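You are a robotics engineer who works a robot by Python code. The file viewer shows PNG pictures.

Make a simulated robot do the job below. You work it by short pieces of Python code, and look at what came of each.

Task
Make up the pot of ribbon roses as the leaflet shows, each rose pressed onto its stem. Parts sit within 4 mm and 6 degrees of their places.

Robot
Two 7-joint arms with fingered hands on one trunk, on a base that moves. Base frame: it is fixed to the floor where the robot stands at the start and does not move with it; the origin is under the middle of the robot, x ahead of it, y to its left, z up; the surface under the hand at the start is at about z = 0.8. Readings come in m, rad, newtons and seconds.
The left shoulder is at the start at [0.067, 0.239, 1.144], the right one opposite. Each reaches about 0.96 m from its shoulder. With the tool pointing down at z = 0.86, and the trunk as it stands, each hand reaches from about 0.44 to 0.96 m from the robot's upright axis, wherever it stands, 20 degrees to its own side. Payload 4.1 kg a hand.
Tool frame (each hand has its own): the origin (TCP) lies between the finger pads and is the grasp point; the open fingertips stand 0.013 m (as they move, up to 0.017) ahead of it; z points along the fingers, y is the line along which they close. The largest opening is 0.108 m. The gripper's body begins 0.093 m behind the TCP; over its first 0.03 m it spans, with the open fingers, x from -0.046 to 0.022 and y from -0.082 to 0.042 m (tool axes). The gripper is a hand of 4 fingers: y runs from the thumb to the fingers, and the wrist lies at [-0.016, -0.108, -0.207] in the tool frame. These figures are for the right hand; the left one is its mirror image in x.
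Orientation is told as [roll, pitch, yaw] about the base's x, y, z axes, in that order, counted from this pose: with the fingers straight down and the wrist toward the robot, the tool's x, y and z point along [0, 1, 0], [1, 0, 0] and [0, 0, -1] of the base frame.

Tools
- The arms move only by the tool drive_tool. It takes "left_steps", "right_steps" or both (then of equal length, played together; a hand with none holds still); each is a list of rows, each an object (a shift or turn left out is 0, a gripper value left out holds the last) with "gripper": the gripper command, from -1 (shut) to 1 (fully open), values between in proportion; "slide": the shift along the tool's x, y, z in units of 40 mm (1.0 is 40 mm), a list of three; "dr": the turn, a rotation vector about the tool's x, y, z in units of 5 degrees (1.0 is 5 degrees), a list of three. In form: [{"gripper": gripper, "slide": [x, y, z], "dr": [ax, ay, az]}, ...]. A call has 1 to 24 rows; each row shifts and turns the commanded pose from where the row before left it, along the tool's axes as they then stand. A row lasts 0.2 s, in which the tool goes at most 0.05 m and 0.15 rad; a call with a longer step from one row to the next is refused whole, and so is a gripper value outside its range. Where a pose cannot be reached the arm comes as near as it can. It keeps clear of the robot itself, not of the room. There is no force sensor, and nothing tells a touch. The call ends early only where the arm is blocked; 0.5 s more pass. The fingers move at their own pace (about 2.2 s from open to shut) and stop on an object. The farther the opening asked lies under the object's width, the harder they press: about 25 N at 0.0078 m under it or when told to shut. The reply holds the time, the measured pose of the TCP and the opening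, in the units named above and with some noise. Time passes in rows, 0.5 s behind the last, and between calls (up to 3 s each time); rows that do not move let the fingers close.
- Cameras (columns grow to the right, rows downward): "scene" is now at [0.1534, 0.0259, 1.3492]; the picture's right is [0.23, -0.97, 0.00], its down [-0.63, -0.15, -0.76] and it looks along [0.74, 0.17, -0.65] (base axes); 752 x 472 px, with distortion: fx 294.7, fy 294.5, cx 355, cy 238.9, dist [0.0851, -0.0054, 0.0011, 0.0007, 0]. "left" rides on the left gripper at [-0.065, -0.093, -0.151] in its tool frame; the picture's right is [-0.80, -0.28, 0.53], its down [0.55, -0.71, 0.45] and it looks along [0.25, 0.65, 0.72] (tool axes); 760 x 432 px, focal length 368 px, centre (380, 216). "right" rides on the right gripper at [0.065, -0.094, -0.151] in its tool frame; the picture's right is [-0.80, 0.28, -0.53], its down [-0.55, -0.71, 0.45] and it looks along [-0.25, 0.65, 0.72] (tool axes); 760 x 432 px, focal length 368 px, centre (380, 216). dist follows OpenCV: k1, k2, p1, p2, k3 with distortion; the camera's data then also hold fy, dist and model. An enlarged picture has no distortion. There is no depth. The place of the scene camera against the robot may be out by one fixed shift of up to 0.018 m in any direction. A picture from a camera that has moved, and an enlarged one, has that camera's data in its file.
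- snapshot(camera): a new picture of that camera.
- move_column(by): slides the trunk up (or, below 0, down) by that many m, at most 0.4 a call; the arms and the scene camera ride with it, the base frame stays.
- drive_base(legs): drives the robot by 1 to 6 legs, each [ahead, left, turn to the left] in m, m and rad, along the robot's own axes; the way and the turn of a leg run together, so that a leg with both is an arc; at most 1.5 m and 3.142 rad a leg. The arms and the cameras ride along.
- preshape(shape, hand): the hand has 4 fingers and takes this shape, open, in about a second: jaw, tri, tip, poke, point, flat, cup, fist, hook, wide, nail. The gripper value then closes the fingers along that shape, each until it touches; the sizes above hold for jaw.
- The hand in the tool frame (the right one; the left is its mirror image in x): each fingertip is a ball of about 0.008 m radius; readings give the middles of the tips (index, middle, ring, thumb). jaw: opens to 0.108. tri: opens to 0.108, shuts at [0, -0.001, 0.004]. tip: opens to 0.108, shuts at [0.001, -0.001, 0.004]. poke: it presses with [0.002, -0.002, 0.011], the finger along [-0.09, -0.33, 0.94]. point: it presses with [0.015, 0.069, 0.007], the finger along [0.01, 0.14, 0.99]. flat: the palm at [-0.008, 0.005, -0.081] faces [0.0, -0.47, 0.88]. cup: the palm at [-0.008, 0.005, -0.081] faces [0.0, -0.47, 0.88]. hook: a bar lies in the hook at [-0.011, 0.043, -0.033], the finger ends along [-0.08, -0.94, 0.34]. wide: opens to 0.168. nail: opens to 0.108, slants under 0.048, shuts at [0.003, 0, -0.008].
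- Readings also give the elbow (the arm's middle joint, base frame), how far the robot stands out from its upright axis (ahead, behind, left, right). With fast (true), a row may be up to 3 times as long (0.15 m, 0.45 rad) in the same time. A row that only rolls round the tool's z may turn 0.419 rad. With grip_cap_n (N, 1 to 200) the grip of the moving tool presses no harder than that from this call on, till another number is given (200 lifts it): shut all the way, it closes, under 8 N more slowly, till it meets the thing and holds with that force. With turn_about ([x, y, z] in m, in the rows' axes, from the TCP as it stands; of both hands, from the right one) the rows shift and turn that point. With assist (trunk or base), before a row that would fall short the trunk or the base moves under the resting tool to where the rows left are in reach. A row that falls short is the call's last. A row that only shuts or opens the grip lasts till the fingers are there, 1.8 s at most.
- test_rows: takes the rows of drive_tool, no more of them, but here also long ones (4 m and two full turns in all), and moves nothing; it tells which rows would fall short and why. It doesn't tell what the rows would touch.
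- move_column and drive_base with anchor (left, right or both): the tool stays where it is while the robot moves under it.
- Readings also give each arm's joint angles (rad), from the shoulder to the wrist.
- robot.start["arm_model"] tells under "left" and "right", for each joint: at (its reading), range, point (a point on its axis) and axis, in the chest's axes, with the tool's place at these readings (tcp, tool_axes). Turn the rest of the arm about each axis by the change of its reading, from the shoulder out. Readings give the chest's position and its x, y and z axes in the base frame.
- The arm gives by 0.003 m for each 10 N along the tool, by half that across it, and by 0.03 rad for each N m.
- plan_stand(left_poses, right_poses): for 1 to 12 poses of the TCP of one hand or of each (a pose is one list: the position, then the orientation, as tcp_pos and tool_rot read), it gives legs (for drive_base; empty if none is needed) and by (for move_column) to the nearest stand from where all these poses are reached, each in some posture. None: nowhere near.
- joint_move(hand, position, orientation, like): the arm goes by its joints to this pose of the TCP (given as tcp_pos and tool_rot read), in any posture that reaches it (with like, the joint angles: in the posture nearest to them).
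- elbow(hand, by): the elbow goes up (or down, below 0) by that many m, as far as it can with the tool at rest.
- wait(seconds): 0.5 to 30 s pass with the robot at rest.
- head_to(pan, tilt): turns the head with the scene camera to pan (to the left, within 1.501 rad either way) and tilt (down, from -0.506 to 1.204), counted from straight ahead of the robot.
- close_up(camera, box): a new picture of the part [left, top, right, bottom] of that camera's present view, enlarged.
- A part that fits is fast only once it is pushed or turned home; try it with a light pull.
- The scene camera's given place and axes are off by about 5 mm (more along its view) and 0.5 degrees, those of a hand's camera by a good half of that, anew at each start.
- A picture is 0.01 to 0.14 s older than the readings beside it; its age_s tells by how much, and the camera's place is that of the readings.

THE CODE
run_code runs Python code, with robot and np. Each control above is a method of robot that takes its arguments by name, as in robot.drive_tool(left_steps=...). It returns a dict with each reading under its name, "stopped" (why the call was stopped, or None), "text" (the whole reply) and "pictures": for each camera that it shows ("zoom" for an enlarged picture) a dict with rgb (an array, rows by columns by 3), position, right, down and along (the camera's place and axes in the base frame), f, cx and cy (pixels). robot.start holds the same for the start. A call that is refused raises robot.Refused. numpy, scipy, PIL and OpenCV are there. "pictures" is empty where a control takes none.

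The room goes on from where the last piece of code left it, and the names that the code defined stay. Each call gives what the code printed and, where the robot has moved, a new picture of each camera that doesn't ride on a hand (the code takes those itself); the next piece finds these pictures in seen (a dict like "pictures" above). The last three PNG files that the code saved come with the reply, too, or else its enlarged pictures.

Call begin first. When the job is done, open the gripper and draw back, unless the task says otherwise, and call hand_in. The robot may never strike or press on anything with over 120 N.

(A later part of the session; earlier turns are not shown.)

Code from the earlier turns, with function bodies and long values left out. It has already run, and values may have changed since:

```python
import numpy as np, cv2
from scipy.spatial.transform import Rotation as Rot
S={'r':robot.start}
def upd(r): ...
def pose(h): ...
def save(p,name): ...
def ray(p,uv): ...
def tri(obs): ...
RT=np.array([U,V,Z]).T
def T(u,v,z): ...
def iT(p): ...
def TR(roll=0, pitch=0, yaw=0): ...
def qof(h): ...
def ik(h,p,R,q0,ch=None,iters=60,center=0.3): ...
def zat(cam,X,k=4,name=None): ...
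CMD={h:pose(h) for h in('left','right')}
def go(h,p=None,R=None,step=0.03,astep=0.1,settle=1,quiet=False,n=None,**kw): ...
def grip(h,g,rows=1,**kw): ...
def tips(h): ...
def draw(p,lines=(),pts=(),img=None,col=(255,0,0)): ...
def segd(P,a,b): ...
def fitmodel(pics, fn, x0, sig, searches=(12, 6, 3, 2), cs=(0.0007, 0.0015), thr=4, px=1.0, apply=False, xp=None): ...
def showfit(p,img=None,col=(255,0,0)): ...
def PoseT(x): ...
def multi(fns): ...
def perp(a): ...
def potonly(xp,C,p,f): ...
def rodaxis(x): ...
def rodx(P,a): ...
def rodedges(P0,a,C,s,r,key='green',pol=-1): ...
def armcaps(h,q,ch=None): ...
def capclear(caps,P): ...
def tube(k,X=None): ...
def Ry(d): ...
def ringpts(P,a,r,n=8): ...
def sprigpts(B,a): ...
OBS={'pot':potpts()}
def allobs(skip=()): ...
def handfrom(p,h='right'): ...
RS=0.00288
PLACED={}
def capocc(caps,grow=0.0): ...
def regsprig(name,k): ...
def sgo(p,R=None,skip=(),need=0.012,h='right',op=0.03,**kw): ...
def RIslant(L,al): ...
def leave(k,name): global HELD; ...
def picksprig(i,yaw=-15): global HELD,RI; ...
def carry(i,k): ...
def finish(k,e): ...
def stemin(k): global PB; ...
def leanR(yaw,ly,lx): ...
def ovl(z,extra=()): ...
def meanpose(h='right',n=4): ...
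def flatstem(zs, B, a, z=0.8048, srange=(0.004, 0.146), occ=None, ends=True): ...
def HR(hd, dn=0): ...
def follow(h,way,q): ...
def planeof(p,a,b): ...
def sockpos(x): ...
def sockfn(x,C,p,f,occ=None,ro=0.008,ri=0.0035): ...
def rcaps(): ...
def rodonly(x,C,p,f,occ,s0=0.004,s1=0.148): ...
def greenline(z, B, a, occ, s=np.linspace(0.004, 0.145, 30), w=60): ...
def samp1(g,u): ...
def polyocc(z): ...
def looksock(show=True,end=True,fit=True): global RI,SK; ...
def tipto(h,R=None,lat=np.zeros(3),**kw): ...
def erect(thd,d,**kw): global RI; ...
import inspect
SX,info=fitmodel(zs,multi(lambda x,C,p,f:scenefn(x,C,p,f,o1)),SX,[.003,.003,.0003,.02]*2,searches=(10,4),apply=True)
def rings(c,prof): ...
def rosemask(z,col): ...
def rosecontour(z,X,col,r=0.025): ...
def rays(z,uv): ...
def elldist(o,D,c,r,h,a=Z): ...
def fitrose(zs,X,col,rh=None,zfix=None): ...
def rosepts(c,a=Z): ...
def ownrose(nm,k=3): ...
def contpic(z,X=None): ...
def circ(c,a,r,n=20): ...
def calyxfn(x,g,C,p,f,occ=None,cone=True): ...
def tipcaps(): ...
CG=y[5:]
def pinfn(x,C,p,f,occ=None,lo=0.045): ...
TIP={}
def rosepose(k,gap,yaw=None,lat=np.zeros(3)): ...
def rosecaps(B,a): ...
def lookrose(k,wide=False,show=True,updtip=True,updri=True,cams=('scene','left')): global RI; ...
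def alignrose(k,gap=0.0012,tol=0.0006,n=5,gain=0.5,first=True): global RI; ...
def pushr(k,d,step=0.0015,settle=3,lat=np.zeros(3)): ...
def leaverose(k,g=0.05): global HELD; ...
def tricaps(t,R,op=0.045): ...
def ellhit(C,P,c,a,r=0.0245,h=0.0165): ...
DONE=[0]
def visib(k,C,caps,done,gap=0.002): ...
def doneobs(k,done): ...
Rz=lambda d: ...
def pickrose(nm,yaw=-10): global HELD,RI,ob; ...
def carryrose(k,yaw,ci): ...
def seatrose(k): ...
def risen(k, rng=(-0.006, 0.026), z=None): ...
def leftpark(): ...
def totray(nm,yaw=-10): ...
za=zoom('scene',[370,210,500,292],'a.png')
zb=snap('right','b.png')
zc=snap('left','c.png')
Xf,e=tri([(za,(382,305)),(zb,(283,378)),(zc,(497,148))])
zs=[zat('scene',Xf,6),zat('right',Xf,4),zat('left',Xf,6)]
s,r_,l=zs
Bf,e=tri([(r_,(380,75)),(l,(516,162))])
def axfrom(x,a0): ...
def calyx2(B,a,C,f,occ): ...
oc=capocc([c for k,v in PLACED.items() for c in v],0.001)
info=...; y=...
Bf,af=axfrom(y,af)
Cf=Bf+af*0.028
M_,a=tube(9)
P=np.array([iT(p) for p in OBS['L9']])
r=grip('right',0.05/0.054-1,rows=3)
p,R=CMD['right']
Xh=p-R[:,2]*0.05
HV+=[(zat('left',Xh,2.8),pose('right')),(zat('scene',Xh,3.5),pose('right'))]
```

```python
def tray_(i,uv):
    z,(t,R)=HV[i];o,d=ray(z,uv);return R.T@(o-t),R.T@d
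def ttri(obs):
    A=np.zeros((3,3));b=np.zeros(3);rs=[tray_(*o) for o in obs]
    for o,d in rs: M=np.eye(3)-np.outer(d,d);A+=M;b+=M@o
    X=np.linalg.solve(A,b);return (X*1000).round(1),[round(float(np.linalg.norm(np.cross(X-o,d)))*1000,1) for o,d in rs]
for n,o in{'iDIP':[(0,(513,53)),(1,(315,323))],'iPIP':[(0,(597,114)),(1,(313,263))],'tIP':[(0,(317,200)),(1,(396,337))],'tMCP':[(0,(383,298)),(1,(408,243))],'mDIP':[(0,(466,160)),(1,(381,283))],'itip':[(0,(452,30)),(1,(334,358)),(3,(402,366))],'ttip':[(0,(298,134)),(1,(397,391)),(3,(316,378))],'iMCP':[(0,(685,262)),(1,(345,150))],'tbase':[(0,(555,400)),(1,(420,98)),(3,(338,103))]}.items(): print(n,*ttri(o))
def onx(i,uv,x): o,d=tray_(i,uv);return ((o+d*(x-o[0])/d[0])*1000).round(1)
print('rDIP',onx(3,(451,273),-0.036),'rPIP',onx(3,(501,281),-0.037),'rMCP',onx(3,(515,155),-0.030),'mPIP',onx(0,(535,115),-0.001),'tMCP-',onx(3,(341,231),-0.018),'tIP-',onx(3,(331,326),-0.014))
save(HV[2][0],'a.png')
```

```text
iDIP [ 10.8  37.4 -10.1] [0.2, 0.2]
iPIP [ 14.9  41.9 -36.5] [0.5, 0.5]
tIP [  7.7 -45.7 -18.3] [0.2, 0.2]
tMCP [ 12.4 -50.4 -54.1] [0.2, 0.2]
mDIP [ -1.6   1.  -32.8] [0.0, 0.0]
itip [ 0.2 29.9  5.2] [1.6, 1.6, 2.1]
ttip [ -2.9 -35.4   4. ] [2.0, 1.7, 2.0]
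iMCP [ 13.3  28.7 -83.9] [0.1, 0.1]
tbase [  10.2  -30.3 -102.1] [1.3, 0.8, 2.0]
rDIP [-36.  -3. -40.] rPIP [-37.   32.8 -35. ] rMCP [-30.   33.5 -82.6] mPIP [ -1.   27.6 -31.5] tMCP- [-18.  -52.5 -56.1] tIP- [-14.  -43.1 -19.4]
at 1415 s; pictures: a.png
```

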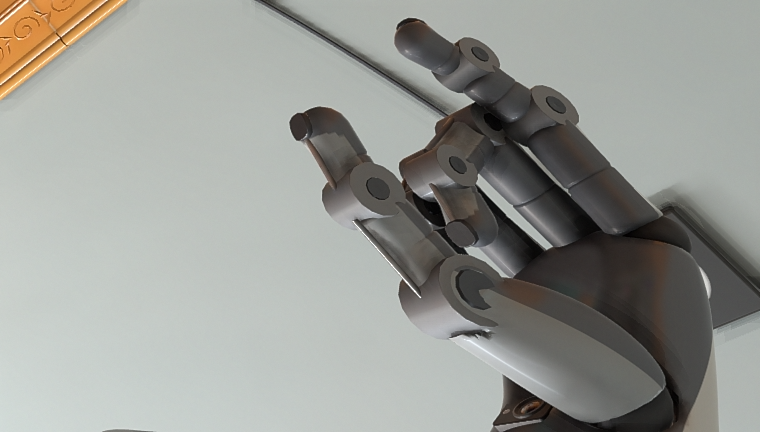

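```python
zs=[s,r_,l]
ROD={}
for k in(0,1,2,3,4,5,6,7,8,9,10):
    M_,a=tube(k)
    if k in TIP: a=TIP[k][1];P0=TIP[k][0]-a*0.1166
    else: P0=M_
    ROD[k]=(P0,a)
ocf=lambda k:(lambda C,P:capocc([(ROD[j][0],ROD[j][0]+ROD[j][1]*0.12,0.0035) for j in ROD if j!=k],0.0005)(C,P)|ellhit(C,P,Cf,af,0.026,0.02))
for k in(0,9,8,5,4):
    P0,a=ROD[k];o=ocf(k)
    def fn(x,C,p,f):
        B_,a_=rodaxis(x);e=rodedges(B_,a_,C,np.linspace(0.004,0.11 if k<7 else 0.05,24),RS if k<7 else 0.0028,'rgb',None)
        if f: e[3]=e[3]&~o(C,e[0])
        return [e]
    x,info=fitmodel(zs,multi(fn),rodx(P0,a),[.0005,.0005,1e-5,.03,.03],searches=(10,5,3));ROD[k]=rodaxis(x);print(k,(iT(ROD[k][0]-P0)*1000).round(1),np.degrees(iT(ROD[k][1]-tube(k)[1])).round(1),info)
def cloud():
    P=[];Rr=[];nm=[]
    def add(Q,r,n): Q=np.atleast_2d(Q);P.append(Q);Rr.append(np.full(len(Q),r));nm.extend([n]*len(Q))
    for k,(P0,a) in ROD.items():
        add(P0-np.outer([0.004,0.01,0.018],a),0.006,'T%d'%k)
        if k<7:
            add(P0+np.outer(np.arange(0,0.1241,0.003),a),0.003,'S%d'%k)
            if k in DONE: add(np.vstack([ringpts(P0+a*(0.1166+h),a,r,16) for h,r in[(0.003,0.005),(0.013,0.013),(0.02,0.019),(0.029,0.0225),(0.037,0.02),(0.041,0.01)]]),0.002,'R%d'%k)
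        else:
            add(P0+np.outer(np.arange(0,0.057,0.003),a),0.003,'L%d'%k)
            add(np.vstack([ringpts(P0+a*(s_-0.03),a,r,10) for s_,r in[(.091,.005),(.097,.008),(.104,.0105),(.11,.012),(.116,.0135),(.122,.015),(.128,.017),(.133,.0185)]]),0.001,'C%d'%k)
    o,R=PoseT(np.r_[SX[4:8],0,0])
    for z in(0.0815,0.07,0.058):
        for t in np.arange(-1,1.01,0.06):
            add(np.array([o+R@np.array(v) for v in[(t*.0506,.0583,z),(t*.0506,-.0583,z),(.0506,t*.0583,z),(-.0506,t*.0583,z)]]),0.0026,'pot')
    return np.vstack(P),np.concatenate(Rr),np.array(nm)
DONE=[0,3];CP,CR,CN=cloud();print(len(CP))
def handmodel(op,shape='tip',mirror=False):
    d=op/2*1000-25
    def finger(x0,x1,x2,x3): return [((x0,32.2+d,3.9),(x1,40+.85*d,-11.5),8.3),((x1,40+.85*d,-11.5),(x2,44.5+.55*d,-38),9.2),((x2,44.5+.55*d,-38),(x3,32,-85),10.2),((x0,37+d,9),(x0,37+d,9.1),5)]
    mid=[((-10,-4,-51.5),(-10,3,-33),8.7),((-10,3,-33),(-10,30,-32),9.3),((-10,30,-32),(-9,33,-85),10)]
    ring=[((-27,-7.4,-59.4),(-27.5,-1,-41),8.7),((-27.5,-1,-41),(-28,31,-37),9.3),((-28,31,-37),(-27,33,-83),10)]
    C=[((-3,-32.2-d,2.2),(-3,-43-.85*d,-19.5),9),((-3,-43-.85*d,-19.5),(-2,-48-.5*d,-55),11),((-2,-48-.5*d,-55),(0,-32,-100),15.5),((-3,-37-d,7),(-3,-37-d,7.1),5)]
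    if shape=='tip': C+=finger(0,2,5.5,10)+mid+ring
    elif shape=='tri': C+=finger(9.3,9.5,9.7,10)+finger(-9.3,-9.3,-9.2,-9)+ring
    else: C+=finger(9.3,9.5,9.7,10)+finger(-9.5,-9.3,-9.2,-9)+finger(-28,-28,-28,-27)
    C+=[((2,20,-103),(0,-55,-138),24),((-22,20,-100),(-24,-55,-138),24),((-14,-60,-140),(-16,-108,-207),48),((66,-97,-154),(72,-110,-168),22),((68,-105,-162),(10,-90,-175),14)]
    m=np.array([-1 if mirror else 1,1,1])/1000
    return np.array([c[0] for c in C])*m,np.array([c[1] for c in C])*m,np.array([c[2] for c in C])/1000
def hclear(t,R,HM,P=None,Rr=None,who=False):
    P=CP if P is None else P;Rr=CR if Rr is None else Rr
    A,B,r=HM;Q=(P-t)@R;D=B-A;W=Q[:,None]-A[None];s_=np.clip((W*D).sum(2)/(D*D).sum(1),0,1);d=np.linalg.norm(W-s_[...,None]*D,axis=2)-r-Rr[:,None]
    if who: return sorted([(round(float(d[CN==n].min())*1000,1),str(n),int(d[CN==n].min(0).argmin())) for n in set(CN)])[:5]
    return d.min()
near=np.linalg.norm(CP-Cf,axis=1)<0.2;CP,CR,CN=CP[near],CR[near],CN[near];print(len(CP))
import time;t0=time.time();HM=handmodel(0.047);[hclear(Cf,np.eye(3),HM) for i in range(100)];print(time.time()-t0)
```

```text
0 [-0.4 -0.2 -0. ] [-0.1 -0.1 -0. ] [('scene', 48, 31, 0.28), ('right', 48, 29, 0.31), ('left', 48, 38, 0.26)]
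9 [-0.1  0.2  0. ] [-0.8 -1.6 -0.7] [('scene', 40, 40, 0.41), ('right', 25, 24, 0.5), ('left', 1, 1, 0.07)]
8 [-0.1 -0.1 -0. ] [-0.8 -0.9 -0.1] [('scene', 41, 36, 0.31), ('right', 48, 0, None), ('left', 0, 0, None)]
5 [-0.1 -0.1 -0. ] [ 0.  -0.3 -0. ] [('scene', 38, 34, 0.29), ('right', 28, 3, 0.46), ('left', 38, 12, 0.94)]
4 [0.  0.3 0. ] [ 1.6 -1.1 -0.4] [('scene', 19, 13, 0.08), ('right', 43, 25, 0.44), ('left', 45, 35, 0.34)]
1323
1323
0.2754991054534912
at 1415 s; pictures: none, as the robot has not moved
```

```python
from scipy.optimize import minimize
def graspR(y,z):
    y=y/np.linalg.norm(y);z=z-y*(z@y);z/=np.linalg.norm(z);return np.c_[np.cross(y,z),y,z]
def search(kind,shape,mirror,N=2500,seed=0):
    rng=np.random.default_rng(seed);ops=(0.041,0.048);HMs=[handmodel(o,shape,mirror) for o in ops];cen=Cf if kind=='bloom' else Bf+af*0.021;out=[]
    def cost(R,dx=0):
        t=cen-R@np.array([dx,0,0.0035]);ang=np.degrees(np.arcsin(abs(R[:,1]@af)))
        pen=max(0,ang-25)*0.0005 if kind=='bloom' else max(0,78-ang)*0.0005
        return min(hclear(t,R,H) for H in HMs)-pen-max(0,abs(dx)-0.003)
    for i in range(N):
        y=rng.normal(size=3)
        if kind=='bloom': y-=af*(y@af)*rng.uniform(0.7,1)
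        else: y=af*rng.choice([-1,1])+y*0.1
        z=rng.normal(size=3);z[2]=-abs(z[2]);R=graspR(y,z)
        if R[2,2]>0: continue
        out.append((hclear(cen-R[:,2]*0.0035,R,HMs[1]),R))
    out.sort(key=lambda o:-o[0]);res=[]
    for c,R in out[:40]:
        if any(Rot.from_matrix(R.T@q[3]).magnitude()<0.5 for q in res) or len(res)>=4: continue
        f=minimize(lambda x:-cost(R@Rot.from_rotvec(x[:3]).as_matrix(),x[3]*0.03),np.zeros(4),method='Nelder-Mead',options=dict(maxfev=160,initial_simplex=np.vstack([np.zeros(4),np.eye(4)*0.12])))
        res.append((-f.fun,R@Rot.from_rotvec(f.x[:3]).as_matrix(),f.x[3]*0.03,R))
    for c,R,dx,_ in sorted(res,key=lambda o:-o[0]):
        t=cen-R@np.array([dx,0,0.0035]);print(kind,shape,'L' if mirror else 'R','%.1f'%(c*1000),'y',iT(R[:,1]).round(2),'z',iT(R[:,2]).round(2),'dx %.1f'%(dx*1000),hclear(t,R,HMs[1],who=True)[:3])
    return res
RES={}
for kind in('bloom','axial'):
    for mir in(False,True): RES[kind,'tip',mir]=search(kind,'tip',mir,N=1500)
```

```text
bloom tip R 4.4 y [0.18 0.94 0.28] z [ 0.98 -0.16 -0.09] dx 2.8 [(4.4, 'S5', 12), (6.4, 'S0', 7), (7.1, 'S6', 5)]
bloom tip R 4.2 y [-0.24 -0.95 -0.19] z [ 0.87 -0.12 -0.47] dx -3.0 [(4.2, 'S6', 1), (5.4, 'C9', 6), (6.1, 'L9', 9)]
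bloom tip R 4.2 y [-0.23 -0.95 -0.19] z [ 0.88 -0.12 -0.46] dx -3.0 [(4.2, 'S6', 1), (5.7, 'C9', 6), (6.1, 'S0', 3)]
bloom tip R -0.8 y [ 0.67 -0.23 -0.71] z [-0.44  0.64 -0.63] dx -2.6 [(-0.8, 'C9', 2), (-0.8, 'pot', 5), (-0.7, 'S5', 0)]
bloom tip L 5.5 y [0.14 0.97 0.19] z [ 0.84 -0.01 -0.54] dx 3.0 [(5.5, 'S5', 9), (6.3, 'S0', 7), (8.0, 'C9', 2)]
bloom tip L 5.1 y [0.15 0.94 0.3 ] z [ 0.9  -0.01 -0.44] dx 3.0 [(6.5, 'S0', 7), (6.7, 'S5', 9), (8.0, 'L9', 0)]
bloom tip L 1.0 y [-0.78  0.55  0.31] z [ 0.47  0.83 -0.29] dx -3.0 [(1.0, 'pot', 0), (1.5, 'L9', 9), (2.8, 'S5', 4)]
bloom tip L 0.9 y [-0.19 -0.95  0.25] z [ 0.98 -0.17  0.08] dx -3.0 [(0.9, 'C9', 13), (1.0, 'S6', 1), (3.3, 'L9', 5)]
axial tip R -0.8 y [-0.73 -0.07 -0.68] z [ 0.65  0.22 -0.72] dx 3.0 [(-0.8, 'L9', 4), (-0.8, 'S5', 9), (0.3, 'pot', 7)]
axial tip R -2.7 y [0.93 0.02 0.36] z [ 0.18  0.85 -0.5 ] dx -2.6 [(-0.3, 'L9', 0), (-0.2, 'S4', 5), (8.4, 'pot', 3)]
axial tip R -2.8 y [0.92 0.01 0.39] z [ 0.38 -0.23 -0.9 ] dx 0.2 [(-2.8, 'S5', 8), (-2.5, 'S4', 13), (-1.1, 'C9', 11)]
axial tip R -3.8 y [-0.94 -0.05 -0.35] z [-0.03  1.   -0.05] dx -0.1 [(-1.1, 'L9', 4), (-0.9, 'S4', 0), (-0.6, 'C9', 12)]
axial tip L -1.6 y [-0.91 -0.16 -0.37] z [ 0.12  0.78 -0.62] dx 3.0 [(-1.2, 'C9', 6), (0.3, 'L9', 4), (1.4, 'S4', 0)]
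axial tip L -2.2 y [0.94 0.04 0.35] z [ 0.07  0.96 -0.28] dx -2.3 [(-2.2, 'S4', 13), (0.5, 'C9', 11), (0.5, 'L9', 0)]
at 1415 s; pictures: none, as the robot has not moved
```

```python
dF=sum(ROD[k][1] for k in(4,5,9));dF/=np.linalg.norm(dF);print(iT(dF))
def search2(kind,shape,mirror,N=900,seed=0,ops=(0.041,0.047),cen=None,nres=3):
    rng=np.random.default_rng(seed);HMs=[handmodel(o,shape,mirror) for o in ops];cen=(Cf if kind=='bloom' else Bf+af*0.021) if cen is None else cen;out=[]
    def cost(R,dx=0,dz=0,full=True):
        t=cen-R@np.array([dx,0,0.0035+dz]);ang=np.degrees(np.arcsin(abs(R[:,1]@af)))
        pen=max(0,ang-35)*0.0003 if kind=='bloom' else max(0,75-ang)*0.0003 if kind=='axial' else 0
        c=min([hclear(t,R,H) for H in HMs]+[hclear(t+dF*s_,R,HMs[0]) for s_ in(0.015,0.03,0.05,0.07)]) if full else min(hclear(t,R,HMs[1]),hclear(t+dF*0.04,R,HMs[0]))
        return c-pen-max(0,abs(dx)-0.004)-max(0,abs(dz)-0.002)
    for i in range(N):
        z=-dF+rng.normal(size=3)*0.4;y=rng.normal(size=3)
        if kind=='axial': y=af*rng.choice([-1,1])+y*0.15
        R=graspR(y,z) if kind=='axial' else graspR(y-z*(y@z)/(z@z),z)
        out.append((cost(R,full=False),R))
    out.sort(key=lambda o:-o[0]);res=[]
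    for c,R in out[:30]:
        if any(Rot.from_matrix(R.T@q[4]).magnitude()<0.5 for q in res) or len(res)>=nres: continue
        f=minimize(lambda x:-cost(R@Rot.from_rotvec(x[:3]).as_matrix(),x[3]*0.03,x[4]*0.02),np.zeros(5),method='Nelder-Mead',options=dict(maxfev=130,initial_simplex=np.vstack([np.zeros(5),np.eye(5)*0.1])))
        res.append((-f.fun,R@Rot.from_rotvec(f.x[:3]).as_matrix(),f.x[3]*0.03,f.x[4]*0.02,R))
    res.sort(key=lambda o:-o[0])
    for c,R,dx,dz,_ in res:
        t=cen-R@np.array([dx,0,0.0035+dz]);print(kind,shape,'L' if mirror else 'R','%.1f'%(c*1000),'y',iT(R[:,1]).round(2),'z',iT(R[:,2]).round(2),'d %.1f %.1f'%(dx*1000,dz*1000),hclear(t,R,HMs[1],who=True)[:4])
    return res
for mir in(False,True):
    RES['b2',mir]=search2('bloom','tip',mir)
```

```text
[-0.1559 -0.2603  0.9529]
bloom tip R -1.7 y [0.17 0.76 0.63] z [ 0.39  0.53 -0.75] d 4.0 1.1 [(-1.7, 'S4', 12), (-1.7, 'S5', 6), (-0.2, 'C9', 6), (3.0, 'pot', 0)]
bloom tip R -1.9 y [-0.3   0.92  0.25] z [-0.07  0.24 -0.97] d 3.9 1.5 [(-1.9, 'S4', 8), (-1.7, 'S0', 13), (0.3, 'S5', 4), (2.8, 'R0', 15)]
bloom tip R -4.5 y [ 0.59 -0.74  0.33] z [0.69 0.67 0.26] d 3.4 2.0 [(-4.5, 'pot', 0), (1.2, 'S5', 0), (8.4, 'L9', 9), (10.0, 'S4', 4)]
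bloom tip L 1.9 y [-0.   -0.82 -0.57] z [ 0.21  0.56 -0.8 ] d -4.0 2.7 [(2.6, 'S4', 12), (3.5, 'pot', 7), (3.7, 'S5', 2), (5.1, 'C9', 14)]
bloom tip L 1.8 y [-0.03 -0.81 -0.58] z [ 0.27  0.55 -0.79] d -4.0 2.1 [(1.9, 'S5', 2), (2.6, 'C9', 14), (2.8, 'pot', 7), (5.0, 'S4', 12)]
bloom tip L -2.3 y [ 0.69 -0.71  0.13] z [ 0.45  0.29 -0.84] d 3.4 1.8 [(-2.3, 'S4', 13), (-2.3, 'S5', 11), (-2.0, 'C9', 6), (12.0, 'L9', 9)]
at 1415 s; pictures: none, as the robot has not moved
```

```python
print('foot up');RES['up']=search2('free','tip',False,ops=(0.012,0.022),cen=Cf+dF*0.024,N=600)
CP0,CR0,CN0=CP,CR,CN
for rem in(['S4'],['L9','C9'],['S5']):
    k=~np.isin(CN0,rem);CP,CR,CN=CP0[k],CR0[k],CN0[k];print('without',rem)
    RES[rem[0]]=search2('bloom','tip',False,N=500,cen=Cf+(T(0.008,-0.002,-0.006) if rem[0]=='S4' else T(-0.004,-0.005,-0.006) if rem[0]=='L9' else T(-0.002,0.005,-0.005)),nres=2)
CP,CR,CN=CP0,CR0,CN0
```

```text
foot up
free tip R 2.6 y [-0.11  0.76  0.64] z [ 0.28  0.64 -0.71] d 3.9 2.0 [(2.7, 'S4', 12), (2.7, 'S5', 6), (4.3, 'C9', 6), (14.7, 'L9', 0)]
free tip R 1.2 y [-0.08 -0.84 -0.54] z [-0.44  0.51 -0.74] d -3.9 1.7 [(2.8, 'S4', 8), (3.0, 'C9', 12), (6.9, 'S5', 0), (7.0, 'R3', 16)]
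free tip R 0.3 y [-0.49  0.35 -0.8 ] z [ 0.84 -0.04 -0.54] d 3.5 2.0 [(1.6, 'S5', 9), (1.9, 'C9', 1), (9.0, 'S4', 3), (9.9, 'L9', 4)]
without ['S4']
bloom tip R 8.3 y [-0.07  0.95  0.3 ] z [ 0.06  0.31 -0.95] d 4.0 2.0 [(8.3, 'S0', 4), (9.1, 'S5', 4), (9.3, 'pot', 0), (10.7, 'T0', 7)]
bloom tip R -1.5 y [-0.78  0.41  0.47] z [-0.27  0.45 -0.85] d -0.4 2.0 [(-1.5, 'C8', 16), (-1.5, 'pot', 3), (-1.4, 'S5', 4), (1.0, 'C9', 6)]
without ['L9', 'C9']
bloom tip R 11.1 y [ 0.78 -0.62 -0.01] z [ 0.36  0.46 -0.81] d 0.7 2.0 [(11.7, 'pot', 0), (12.7, 'S5', 0), (14.6, 'S4', 4), (23.2, 'T9', 0)]
bloom tip R 10.6 y [-0.84  0.54  0.06] z [ 0.53  0.84 -0.15] d -0.7 2.0 [(11.5, 'pot', 0), (12.3, 'S4', 0), (13.0, 'S5', 4), (24.1, 'T9', 4)]
without ['S5']
bloom tip R 8.4 y [-0.52  0.85  0.12] z [ 0.17  0.23 -0.96] d 0.4 2.0 [(8.4, 'C9', 14), (9.6, 'S4', 11), (10.7, 'pot', 3), (11.1, 'R0', 15)]
bloom tip R 5.9 y [-0.66  0.74  0.16] z [ 0.07  0.27 -0.96] d -3.9 3.7 [(7.6, 'C9', 14), (7.7, 'S4', 15), (9.4, 'pot', 3), (12.5, 'R0', 15)]
at 1415 s; pictures: none, as the robot has not moved
```

```python
for shape in('tri','jaw'):
    for mir in(False,True): RES[shape,mir]=search2('bloom',shape,mir,N=600,nres=2)
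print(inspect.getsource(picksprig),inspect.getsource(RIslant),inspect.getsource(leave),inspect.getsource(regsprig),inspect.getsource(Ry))
```

```text
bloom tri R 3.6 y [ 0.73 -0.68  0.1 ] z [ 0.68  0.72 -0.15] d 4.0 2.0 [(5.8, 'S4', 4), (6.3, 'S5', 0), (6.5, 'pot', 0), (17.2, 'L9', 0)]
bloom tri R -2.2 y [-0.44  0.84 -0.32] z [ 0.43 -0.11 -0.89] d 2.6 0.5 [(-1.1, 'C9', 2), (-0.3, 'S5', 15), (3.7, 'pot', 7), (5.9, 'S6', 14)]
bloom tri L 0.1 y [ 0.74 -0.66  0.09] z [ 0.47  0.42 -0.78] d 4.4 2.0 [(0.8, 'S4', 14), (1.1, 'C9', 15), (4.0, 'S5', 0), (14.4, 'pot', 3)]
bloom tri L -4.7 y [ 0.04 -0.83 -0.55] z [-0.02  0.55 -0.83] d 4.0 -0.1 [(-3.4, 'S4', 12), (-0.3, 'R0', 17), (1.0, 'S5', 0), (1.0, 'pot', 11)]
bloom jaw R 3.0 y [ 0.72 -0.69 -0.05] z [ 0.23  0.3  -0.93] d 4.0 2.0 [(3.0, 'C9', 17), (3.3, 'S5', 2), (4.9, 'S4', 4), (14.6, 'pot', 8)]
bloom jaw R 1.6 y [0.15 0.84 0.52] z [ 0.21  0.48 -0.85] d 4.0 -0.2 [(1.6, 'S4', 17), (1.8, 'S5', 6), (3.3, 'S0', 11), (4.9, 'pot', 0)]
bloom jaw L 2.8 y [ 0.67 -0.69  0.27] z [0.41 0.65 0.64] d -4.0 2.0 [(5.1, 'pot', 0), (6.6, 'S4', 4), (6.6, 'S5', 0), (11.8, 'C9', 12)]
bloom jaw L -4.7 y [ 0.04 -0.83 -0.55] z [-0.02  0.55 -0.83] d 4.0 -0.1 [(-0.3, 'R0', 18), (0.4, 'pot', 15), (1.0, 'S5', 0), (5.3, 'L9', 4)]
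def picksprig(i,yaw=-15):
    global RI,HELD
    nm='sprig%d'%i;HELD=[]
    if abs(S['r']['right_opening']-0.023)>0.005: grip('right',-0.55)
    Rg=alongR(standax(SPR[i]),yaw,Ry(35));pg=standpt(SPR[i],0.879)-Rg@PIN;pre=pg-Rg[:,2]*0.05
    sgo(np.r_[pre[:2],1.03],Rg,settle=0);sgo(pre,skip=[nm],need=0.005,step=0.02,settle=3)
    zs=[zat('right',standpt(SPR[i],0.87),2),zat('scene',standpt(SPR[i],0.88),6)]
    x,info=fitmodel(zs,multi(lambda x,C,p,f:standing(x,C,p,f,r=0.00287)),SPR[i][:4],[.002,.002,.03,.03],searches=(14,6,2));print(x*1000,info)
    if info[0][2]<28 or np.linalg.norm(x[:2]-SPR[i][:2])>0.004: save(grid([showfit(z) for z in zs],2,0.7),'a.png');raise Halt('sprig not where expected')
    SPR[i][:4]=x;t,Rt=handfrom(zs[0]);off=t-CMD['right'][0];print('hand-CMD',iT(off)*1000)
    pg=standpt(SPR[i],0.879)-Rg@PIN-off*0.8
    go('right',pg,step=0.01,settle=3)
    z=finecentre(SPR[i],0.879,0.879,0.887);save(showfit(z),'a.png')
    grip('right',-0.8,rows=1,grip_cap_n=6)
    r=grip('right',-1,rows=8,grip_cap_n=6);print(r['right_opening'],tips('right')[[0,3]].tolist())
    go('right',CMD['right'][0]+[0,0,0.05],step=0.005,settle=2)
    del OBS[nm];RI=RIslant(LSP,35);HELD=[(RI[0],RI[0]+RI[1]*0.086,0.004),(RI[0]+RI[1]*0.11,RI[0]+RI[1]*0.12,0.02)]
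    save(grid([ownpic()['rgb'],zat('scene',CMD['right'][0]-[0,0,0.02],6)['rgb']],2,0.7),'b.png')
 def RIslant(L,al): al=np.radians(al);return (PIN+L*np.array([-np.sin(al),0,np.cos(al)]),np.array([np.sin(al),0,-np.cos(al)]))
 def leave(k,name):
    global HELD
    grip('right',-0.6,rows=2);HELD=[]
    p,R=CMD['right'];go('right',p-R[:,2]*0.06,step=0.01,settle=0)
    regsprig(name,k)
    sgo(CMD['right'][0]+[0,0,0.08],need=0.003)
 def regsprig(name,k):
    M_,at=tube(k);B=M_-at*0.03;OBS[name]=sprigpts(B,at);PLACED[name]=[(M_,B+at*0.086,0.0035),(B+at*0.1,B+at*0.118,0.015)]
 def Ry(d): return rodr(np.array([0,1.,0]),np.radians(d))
at 1415 s; pictures: none, as the robot has not moved
```

```python
sel=np.linalg.norm(CP0-Cf-dF*0.05,axis=1)<0.115;CP,CR,CN=CP0[sel],CR0[sel],CN0[sel];print(len(CP))
def refine(shape,R0,iters=450):
    HMs=[handmodel(o,shape) for o in(0.040,0.049)]
    def un(x):
        R=R0@Rot.from_rotvec(x[:3]).as_matrix();dx=0.0025+x[3]*0.02;dz=-0.001+x[4]*0.02;e1,e2=perp(dF);d=dF+e1*x[5]+e2*x[6];return R,dx,dz,d/np.linalg.norm(d)
    def cost(x):
        R,dx,dz,d=un(x);t=Cf-R@np.array([dx,0,0.0035+dz])
        c=[hclear(t+d*s_,R,H) for s_ in(0,0.02,0.04,0.06,0.085) for H in(HMs if s_<0.03 else HMs[1:])]
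        rc=min((np.linalg.norm(CP-(Cf+d*s_),axis=1)-CR).min()-0.02 for s_ in(0.02,0.04,0.06,0.09))
        return -(min(c)+0.15*np.mean(np.minimum(c,0.008)))+2*max(0,dx-0.0035)+2*max(0,dz)+max(0,-dz-0.003)+max(0,0.001-rc)
    f=minimize(cost,np.zeros(7),method='Nelder-Mead',options=dict(maxfev=iters,initial_simplex=np.vstack([np.zeros(7),np.eye(7)*0.08])))
    R,dx,dz,d=un(f.x);t=Cf-R@np.array([dx,0,0.0035+dz])
    print(shape,'y',iT(R[:,1]).round(2),'z',iT(R[:,2]).round(2),'d %.1f %.1f'%(dx*1000,dz*1000),iT(d).round(2),[round(hclear(t+d*s_,R,HMs[1])*1000,1) for s_ in(0,.01,0.02,.03,0.04,.05,0.06,.07,0.085)],hclear(t,R,HMs[1],who=True)[:4],'rose axis',(R.T@af).round(2))
    return t,R,d
SOL=[]
for shape,el in[('jaw',85),('jaw',68),('jaw',45),('jaw',20),('tri',12)]:
    z=T(0.67*np.cos(np.radians(el)),0.74*np.cos(np.radians(el)),-np.sin(np.radians(el)));SOL.append(refine(shape,graspR(T(0.74,-0.67,0),z),300))
```

```text
773
jaw y [ 0.71 -0.69  0.11] z [ 0.31  0.17 -0.94] d 3.5 -0.6 [-0.01 -0.32  0.95] [np.float64(1.5), np.float64(3.6), np.float64(3.4), np.float64(2.1), np.float64(1.5), np.float64(1.3), np.float64(1.0), np.float64(-0.3), np.float64(1.7)] [(1.5, 'C9', 14), (3.3, 'S4', 6), (6.2, 'S5', 2), (10.4, 'pot', 3)] rose axis [-0.8  -0.57  0.2 ]
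jaw y [ 0.75 -0.66 -0.06] z [ 0.22  0.33 -0.92] d 3.5 -0.0 [-0.01 -0.32  0.95] [np.float64(1.3), np.float64(4.2), np.float64(3.2), np.float64(2.1), np.float64(1.5), np.float64(1.6), np.float64(1.3), np.float64(2.3), np.float64(3.7)] [(1.3, 'C9', 17), (4.3, 'S4', 4), (4.7, 'S5', 2), (11.9, 'pot', 11)] rose axis [-0.82 -0.51  0.25]
jaw y [ 0.76 -0.64 -0.04] z [ 0.46  0.58 -0.68] d 2.7 -0.0 [-0.02 -0.28  0.96] [np.float64(-0.5), np.float64(1.3), np.float64(1.0), np.float64(1.6), np.float64(0.6), np.float64(0.1), np.float64(0.2), np.float64(0.6), np.float64(1.0)] [(-0.5, 'C9', 16), (3.2, 'S4', 4), (6.7, 'S5', 0), (6.8, 'pot', 12)] rose axis [-0.83 -0.54 -0.11]
jaw y [ 0.76 -0.65  0.01] z [ 0.55  0.64 -0.53] d 3.5 -0.2 [-0.02 -0.3   0.96] [np.float64(3.7), np.float64(3.5), np.float64(3.3), np.float64(2.0), np.float64(1.0), np.float64(0.7), np.float64(0.9), np.float64(0.1), np.float64(1.9)] [(3.7, 'C9', 16), (3.7, 'S4', 4), (3.9, 'pot', 12), (6.9, 'S5', 0)] rose axis [-0.78 -0.56 -0.28]
tri y [ 0.79 -0.61  0.05] z [ 0.6   0.77 -0.23] d 3.5 -0.0 [-0.02 -0.28  0.96] [np.float64(2.8), np.float64(2.5), np.float64(2.1), np.float64(1.8), np.float64(1.3), np.float64(0.8), np.float64(0.3), np.float64(-2.3), np.float64(0.4)] [(2.8, 'S4', 4), (5.8, 'pot', 8), (7.3, 'S5', 0), (18.0, 'L9', 0)] rose axis [-0.62 -0.61 -0.49]
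at 1415 s; pictures: none, as the robot has not moved
```

```python
upd(robot.preshape(shape='jaw',hand='right'));r=grip('right',0.049/0.054-1,rows=3);print(r['right_opening'],tips('right').tolist())
from scipy.ndimage import distance_transform_edt,label
VS=0.0015;G0=Cf-np.array([0.13,0.16,0.06]);GN=(170,190,170)
def buildsdf():
    D=np.full(GN,9.,np.float32)
    for r_ in np.unique(CR0):
        V=np.ones(GN,bool);I=np.round((CP0[CR0==r_]-G0)/VS).astype(int);I=I[((I>=0)&(I<GN)).all(1)];V[tuple(I.T)]=False
        D=np.minimum(D,distance_transform_edt(V).astype(np.float32)*VS-r_)
    return D
t0=time.time();SDF=buildsdf();print(time.time()-t0)
def spheres(HM,st=0.005):
    P=[];Rr=[]
    for a,b,r in list(zip(*HM))[:-2]:
        n=max(1,int(np.linalg.norm(b-a)/max(st,r*0.45))+1);P+=list(a+np.outer(np.linspace(0,1,n+1),b-a));Rr+=[r]*(n+1)
    return np.array(P),np.array(Rr)
gu=np.arange(-0.024,0.046,0.003);gv=np.arange(-0.075,0.013,0.003);gz=np.arange(0,0.112,0.003)
OFF=np.stack(np.meshgrid(gu,gv,gz,indexing='ij'),-1);OFFW=OFF@RT.T;i0=(8,25,0)
def field(P,Rr):
    F=np.full(OFF.shape[:3],9.,np.float32);O=(OFFW-G0)/VS
    for p,r in zip(P,Rr):
        I=np.clip(np.round(O+p/VS).astype(int),0,np.array(GN)-1);F=np.minimum(F,SDF[I[...,0],I[...,1],I[...,2]]-r)
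    return F
FR=field([Cf],[0.0205])+np.maximum(0,0.006-0.00025*np.linalg.norm(OFF,axis=3)*1000)
def widest(F):
    for th in np.arange(0.008,-0.006,-0.0005):
        L,_=label(F>=th,np.ones((3,3,3)));l0=L[i0]
        if l0 and ((L[:,:,-1]==l0).any() or (L[:,0,:]==l0).any()): return th
    return -0.01
for t,R,d in SOL[:4]:
    P,Rr=spheres(handmodel(0.049,'jaw'));F=field(t+P@R.T,Rr);P,Rr=spheres(handmodel(0.040,'jaw'));F2=np.minimum(field(t+P@R.T,Rr),FR)
    print(round(F[i0]*1000,1),round(widest(F)*1000,1),round(F2[i0]*1000,1),round(widest(F2)*1000,1))
```

```text
0.0492 [[9.6, 32.5, 4.2], [-10.1, 31.9, 4.4], [-27.599999999999998, 33.9, -0.1], [-2.4, -32.5, 2.6]]
4.7745466232299805
1.5 1.5 0.8 -0.5
1.8 1.5 1.2 -0.0
-1.5 -2.0 -1.5 -2.0
2.4 2.0 0.8 -1.5
at 1418 s; pictures: scene
```

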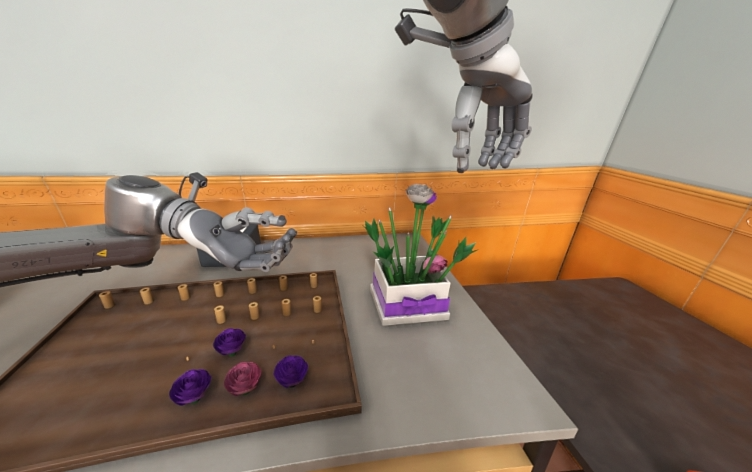

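```python
CP,CR,CN=CP0,CR0,CN0
def dppath(F,kmax=None):
    nz=F.shape[2];Cst=np.exp(-F/0.0015);D=np.full(F.shape[:2],1e18);D[i0[0],i0[1]]=0;bk=[]
    for k in range(1,nz):
        best=np.full(D.shape,1e18);arg=np.zeros(D.shape+(2,),int)
        for a in(-1,0,1):
            for b in(-2,-1,0,1):
                Sh=np.full(D.shape,1e18);src=D[max(0,-a):D.shape[0]-max(0,a),max(0,-b):D.shape[1]-max(0,b)];Sh[max(0,a):D.shape[0]-max(0,-a),max(0,b):D.shape[1]-max(0,-b)]=src+0.01*(a*a+(b+0.3)**2)
                m=Sh<best;best[m]=Sh[m];arg[m]=(a,b)
        D=best+Cst[:,:,k];bk.append(arg)
    i,j=np.unravel_index(D.argmin(),D.shape);cost=D.min();path=[OFF[i,j,nz-1]]
    for k in range(nz-1,0,-1):
        a,b=bk[k-1][i,j];i-=a;j-=b;path.append(OFF[i,j,k-1])
    return np.array(path[::-1]),cost
Pa,Ra_=spheres(handmodel(0.049,'jaw'));Pb,Rb_=spheres(handmodel(0.040,'jaw'))
def evalR(R,dx=0.0035,dz=-0.0005):
    t=Cf-R@np.array([dx,0,0.0035+dz]);F=field(t+Pa@R.T,Ra_);F2=np.minimum(field(t+Pb@R.T,Rb_),FR);p1,c1=dppath(F);p2,c2=dppath(F2)
    return c1+c2+3*np.exp(-F[i0]/0.0015),t,p1,p2
t0=time.time();rng=np.random.default_rng(1);best=min([(evalR(R)[0],i,R) for i,(t,R,d) in enumerate(SOL[:2])]);cb,Rb=best[0],best[2];print(cb,time.time()-t0)
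while time.time()-t0<45:
    R=Rb@Rot.from_rotvec(rng.normal(size=3)*0.05).as_matrix();c=evalR(R)[0]
    if c<cb: cb,Rb=c,R
c,tb,p1,p2=evalR(Rb);print(c,iT(Rb[:,1]).round(2),iT(Rb[:,2]).round(2),(Rb.T@af).round(2))
for k in range(0,38,3):
    print((p1[k]*1000).round(),hclear(tb+T(*p1[k]),Rb,handmodel(0.049,'jaw'),who=True)[:3],(p2[k]*1000).round(),hclear(tb+T(*p2[k]),Rb,handmodel(0.04,'jaw'),who=True)[:2])
```

```text
16.87054158511816 0.8697240352630615
14.868111006653816 [ 0.74 -0.67  0.02] [ 0.26  0.26 -0.93] [-0.81 -0.55  0.23]
[-0.  0.  0.] [(0.8, 'C9', 17), (3.9, 'S4', 4), (5.0, 'S5', 2)] [-0.  0.  0.] [(0.8, 'C9', 17), (0.9, 'S4', 4)]
[-6. -9.  9.] [(7.8, 'C9', 2), (9.9, 'S4', 4), (12.4, 'S5', 2)] [-0. -6.  9.] [(3.9, 'S4', 4), (5.1, 'S5', 0)]
[-15. -15.  18.] [(11.6, 'C9', 10), (16.0, 'S4', 4), (17.1, 'L9', 0)] [-0. -9. 18.] [(3.9, 'S4', 4), (4.6, 'S5', 0)]
[-15. -15.  27.] [(13.3, 'C9', 10), (13.7, 'S4', 4), (17.5, 'S5', 0)] [ -0. -12.  27.] [(4.0, 'S4', 4), (4.3, 'S5', 2)]
[-18. -15.  36.] [(12.7, 'C9', 9), (13.5, 'S4', 4), (17.5, 'S5', 0)] [ -0. -12.  36.] [(1.3, 'S4', 4), (2.1, 'S5', 0)]
[-18. -15.  45.] [(11.1, 'C9', 8), (11.7, 'S4', 4), (14.8, 'S5', 0)] [ -0. -15.  45.] [(1.4, 'S4', 4), (1.5, 'S5', 1)]
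[-18. -18.  54.] [(9.6, 'C9', 0), (12.0, 'S4', 4), (13.5, 'S5', 0)] [ -0. -18.  54.] [(0.8, 'S5', 1), (1.5, 'S4', 4)]
[-18. -18.  63.] [(8.9, 'C9', 0), (10.5, 'S4', 4), (10.8, 'S5', 0)] [ -0. -21.  63.] [(0.6, 'S5', 1), (1.6, 'S4', 4)]
[-18. -18.  72.] [(7.2, 'C9', 12), (8.2, 'S5', 0), (9.2, 'S4', 4)] [  3. -24.  72.] [(1.3, 'S4', 4), (1.9, 'S5', 1)]
[-21. -21.  81.] [(8.7, 'C9', 12), (9.4, 'S5', 0), (12.1, 'S4', 4)] [ -0. -27.  81.] [(1.9, 'S4', 4), (2.6, 'C9', 0)]
[-21. -24.  90.] [(10.2, 'S5', 0), (13.9, 'C9', 0), (13.9, 'S4', 7)] [ -0. -39.  90.] [(6.5, 'C9', 0), (14.3, 'S4', 4)]
[-21. -24.  99.] [(12.7, 'S5', 0), (16.4, 'S4', 7), (21.1, 'C9', 12)] [ -0. -42.  99.] [(15.2, 'C9', 3), (20.5, 'S4', 4)]
[-21. -24. 108.] [(17.9, 'S5', 0), (21.6, 'S4', 7), (28.2, 'C9', 12)] [ -0. -42. 108.] [(24.1, 'C9', 3), (25.7, 'S4', 4)]
at 1418 s; pictures: none, as the robot has not moved
```

```python
def hcaps(t,R,op): A,B,r=handmodel(op,'jaw');return [(t+R@a,t+R@b,rr) for a,b,rr in zip(A,B,r)]
def rodsfn(x,C,p,f,occ):
    E=[]
    for k,(P0,a) in ROD.items():
        e=rodedges(P0+x[:3],a,C,np.linspace(0.005,0.11 if k<7 else 0.05,12 if k<7 else 6),RS,'rgb',None)
        if f: e[3]=e[3]&~occ(C,e[0])&~ocf(k)(C,e[0])
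        E.append(e)
    e=potonly(SX[4:8],C,p,f)
    if f: e[3]=e[3]&~occ(C,e[0])&~ocf(-1)(C,e[0])
    return E+[e]
def lookfall(op=0.049,show=True):
    t,R=CMD['right'];zs=[zat('scene',Cf+[0,0,0.02],5),zat('right',Cf,1.8),zat('left',Cf+[0,0,0.02],3.5)]
    hc=capocc(hcaps(t,R,op)+[c for k,v in PLACED.items() if k[0]=='R' for c in v],0.002)
    for z in zs: z['cs']=(0.0012,0.002)
    x,info=fitmodel(zs,multi(lambda x,C,p,f:rodsfn(x,C,p,f,hc)),np.zeros(3),[1e-5]*3,searches=(8,4,2.5),apply=True)
    ta,Ra=handfrom(zs[1]);print('hand-CMD',(iT(ta-t)*1000).round(1),'offset',(iT(ta-tb)*1000).round(1),[(i[1],i[2]) for i in info],hclear(ta,Ra,handmodel(op,'jaw'),who=True)[:3])
    ft=np.array(S['r']['right_fingertips'])
    for z,n in zip(zs,'abc'): save(draw(z,[],[ta+Ra@f_ for f_ in ft]+[Cf,Bf],img=showfit(z) if False else None),n+'.png')
    S['zs']=zs
    return ta-t
q,e,m=ik('right',tb,Rb,qof('right'));print(q.round(2),e,m,capclear(armcaps('right',q),allobs()))
o=T(-0.021,-0.024,0.125)
sgo(tb+o+[0,0,0.04],Rb,op=0.05,need=0.005,settle=0,quiet=True);go('right',tb+o,step=0.015,settle=3,quiet=True)
off=lookfall()
```

```text
[ 1.9   1.33 -1.65  1.97 -1.9   1.26 -1.17] 3.2159359137519293e-16 0.5438446926173308 0.04617783728688006
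hand-CMD [ 1.1  0.2 -3.3] offset [-19.9 -23.8 121.7] [(280, 207), (241, 169), (242, 103)] [(27.9, 'S5', 3), (31.4, 'S4', 7), (40.0, 'C9', 12)]
at 1421 s; pictures: scene, a.png, b.png, c.png
```

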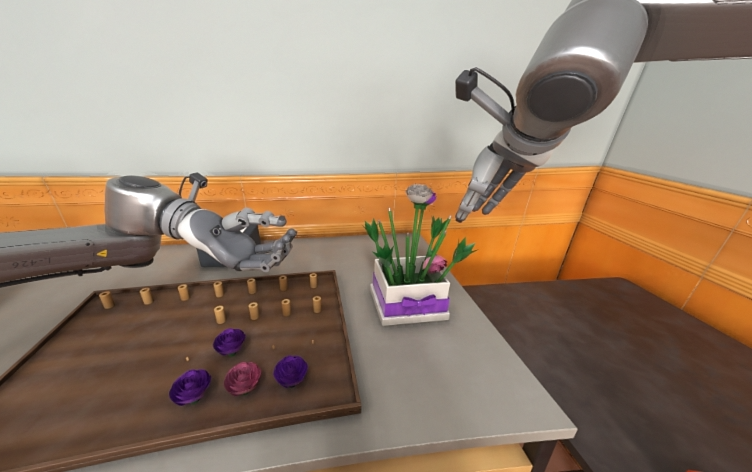

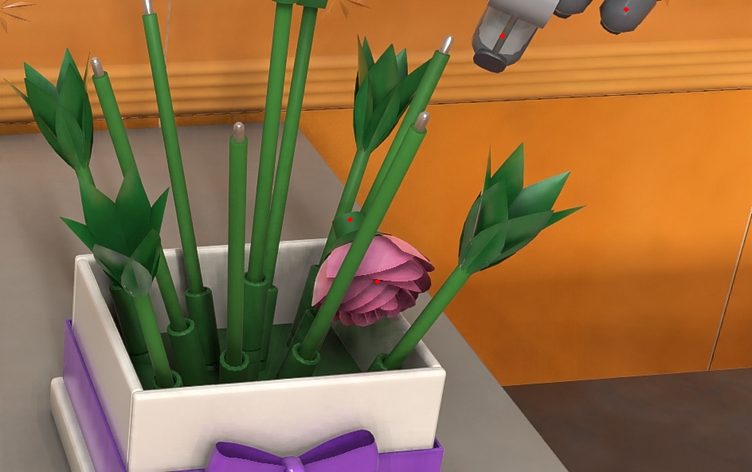

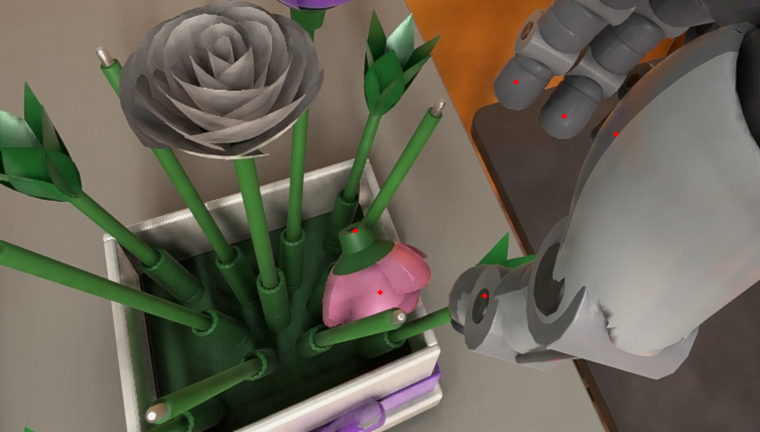

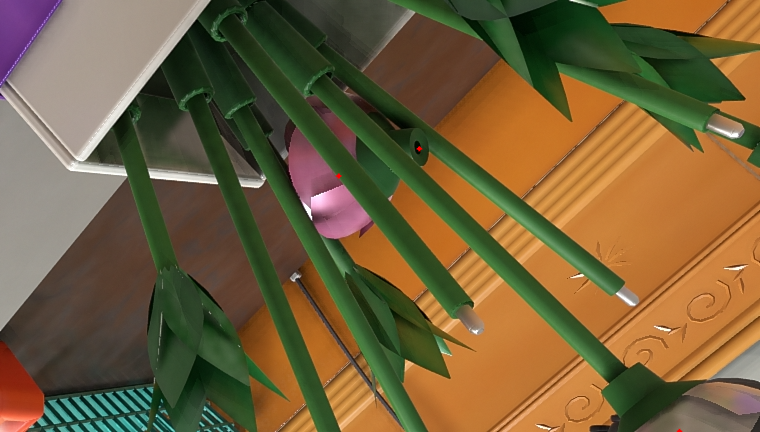

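```python
def fgo(o,settle=3,step=0.008): go('right',tb+T(*o)/1000-OFFH,step=step,settle=settle,quiet=True)
OFFH=off*0.8
fgo((-21,-24,90),0);fgo((-18.5,-19,66));off=lookfall();OFFH=OFFH*0.4+off*0.6
c1=[z['rgb'] for z in S['zs']]
if np.linalg.norm(off-OFFH)<0.002:
    fgo((-17,-15,45),0);fgo((-15,-15,28));off=lookfall();OFFH=OFFH*0.4+off*0.6
```

```text
hand-CMD [ 1.1  0.1 -3.9] offset [-18.3 -19.   64.8] [(280, 209), (243, 169), (242, 103)] [(7.8, 'C9', 0), (11.0, 'S4', 4), (11.1, 'S5', 0)]
hand-CMD [ 1.   0.6 -3.5] offset [-14.9 -14.5  27.9] [(275, 211), (244, 137), (243, 113)] [(13.1, 'S4', 4), (13.4, 'C9', 10), (17.1, 'S5', 0)]
at 1426 s; pictures: scene, a.png, b.png, c.png
```

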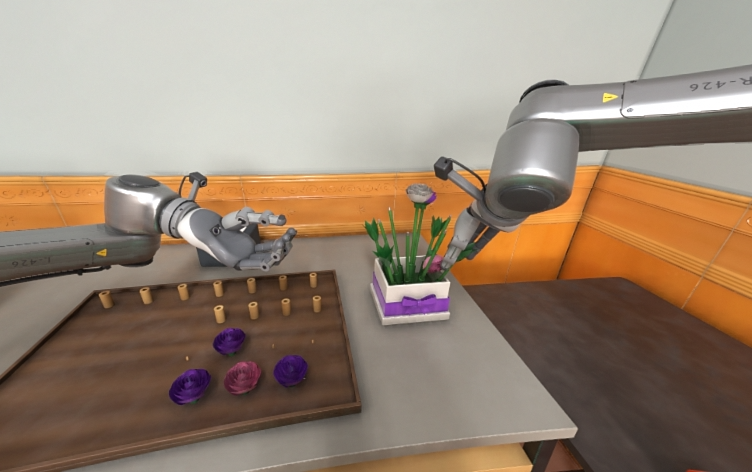

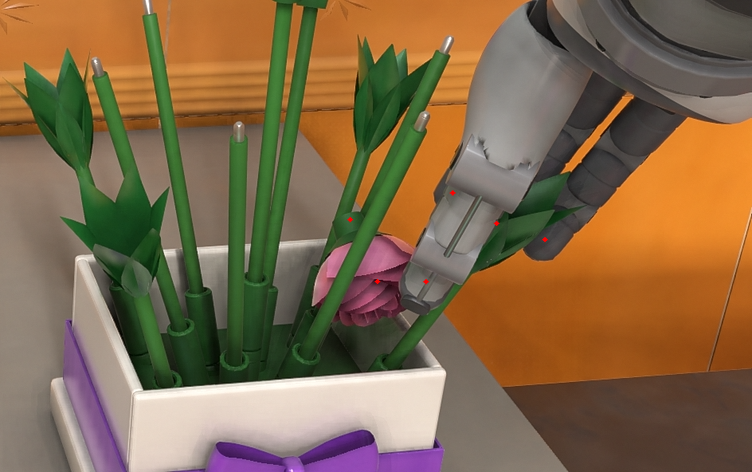

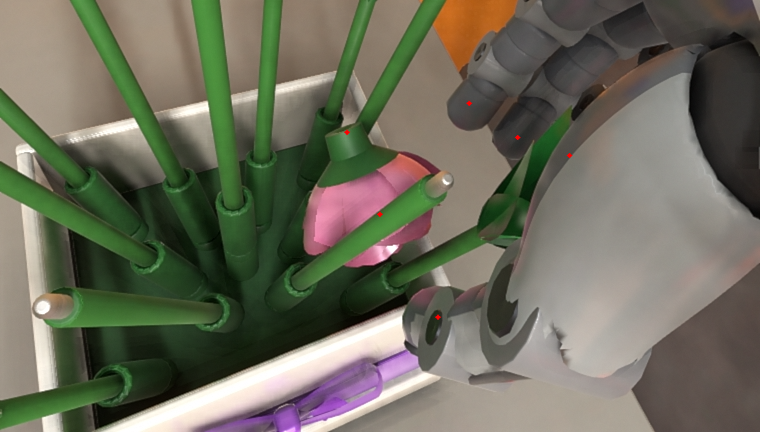

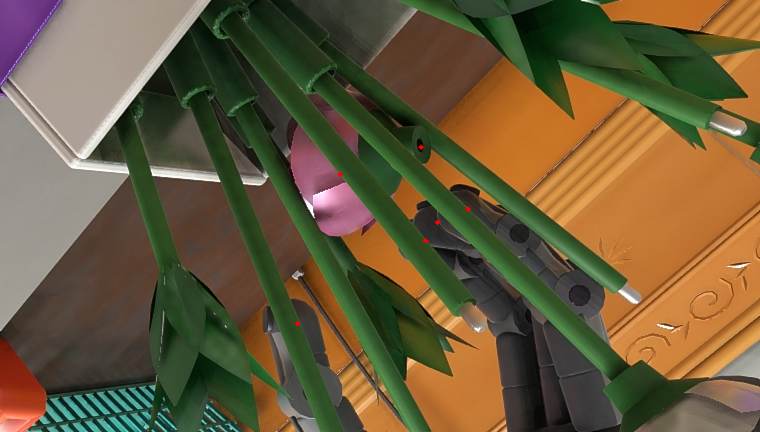

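```python
fgo((-9,-10,12),0,0.005);fgo((-4,-5,4),3,0.003);off=lookfall();OFFH=OFFH*0.4+off*0.6
fgo((-0.5,-0.5,0),3,0.002);off=lookfall();print(iT(OFFH)*1000)
```

```text
hand-CMD [ 1.7  0.8 -4.1] offset [-3.4 -4.6  3.4] [(275, 197), (234, 105), (242, 125)] [(6.1, 'C9', 17), (7.1, 'S4', 4), (8.7, 'S5', 2)]
hand-CMD [ 0.1  0.5 -3.1] offset [-1.8 -0.7  0.7] [(267, 189), (230, 93), (242, 120)] [(2.2, 'C9', 17), (4.3, 'S4', 4), (6.1, 'S5', 2)]
[ 1.4062  0.6505 -3.843 ]
at 1430 s; pictures: scene, a.png, b.png, c.png
```

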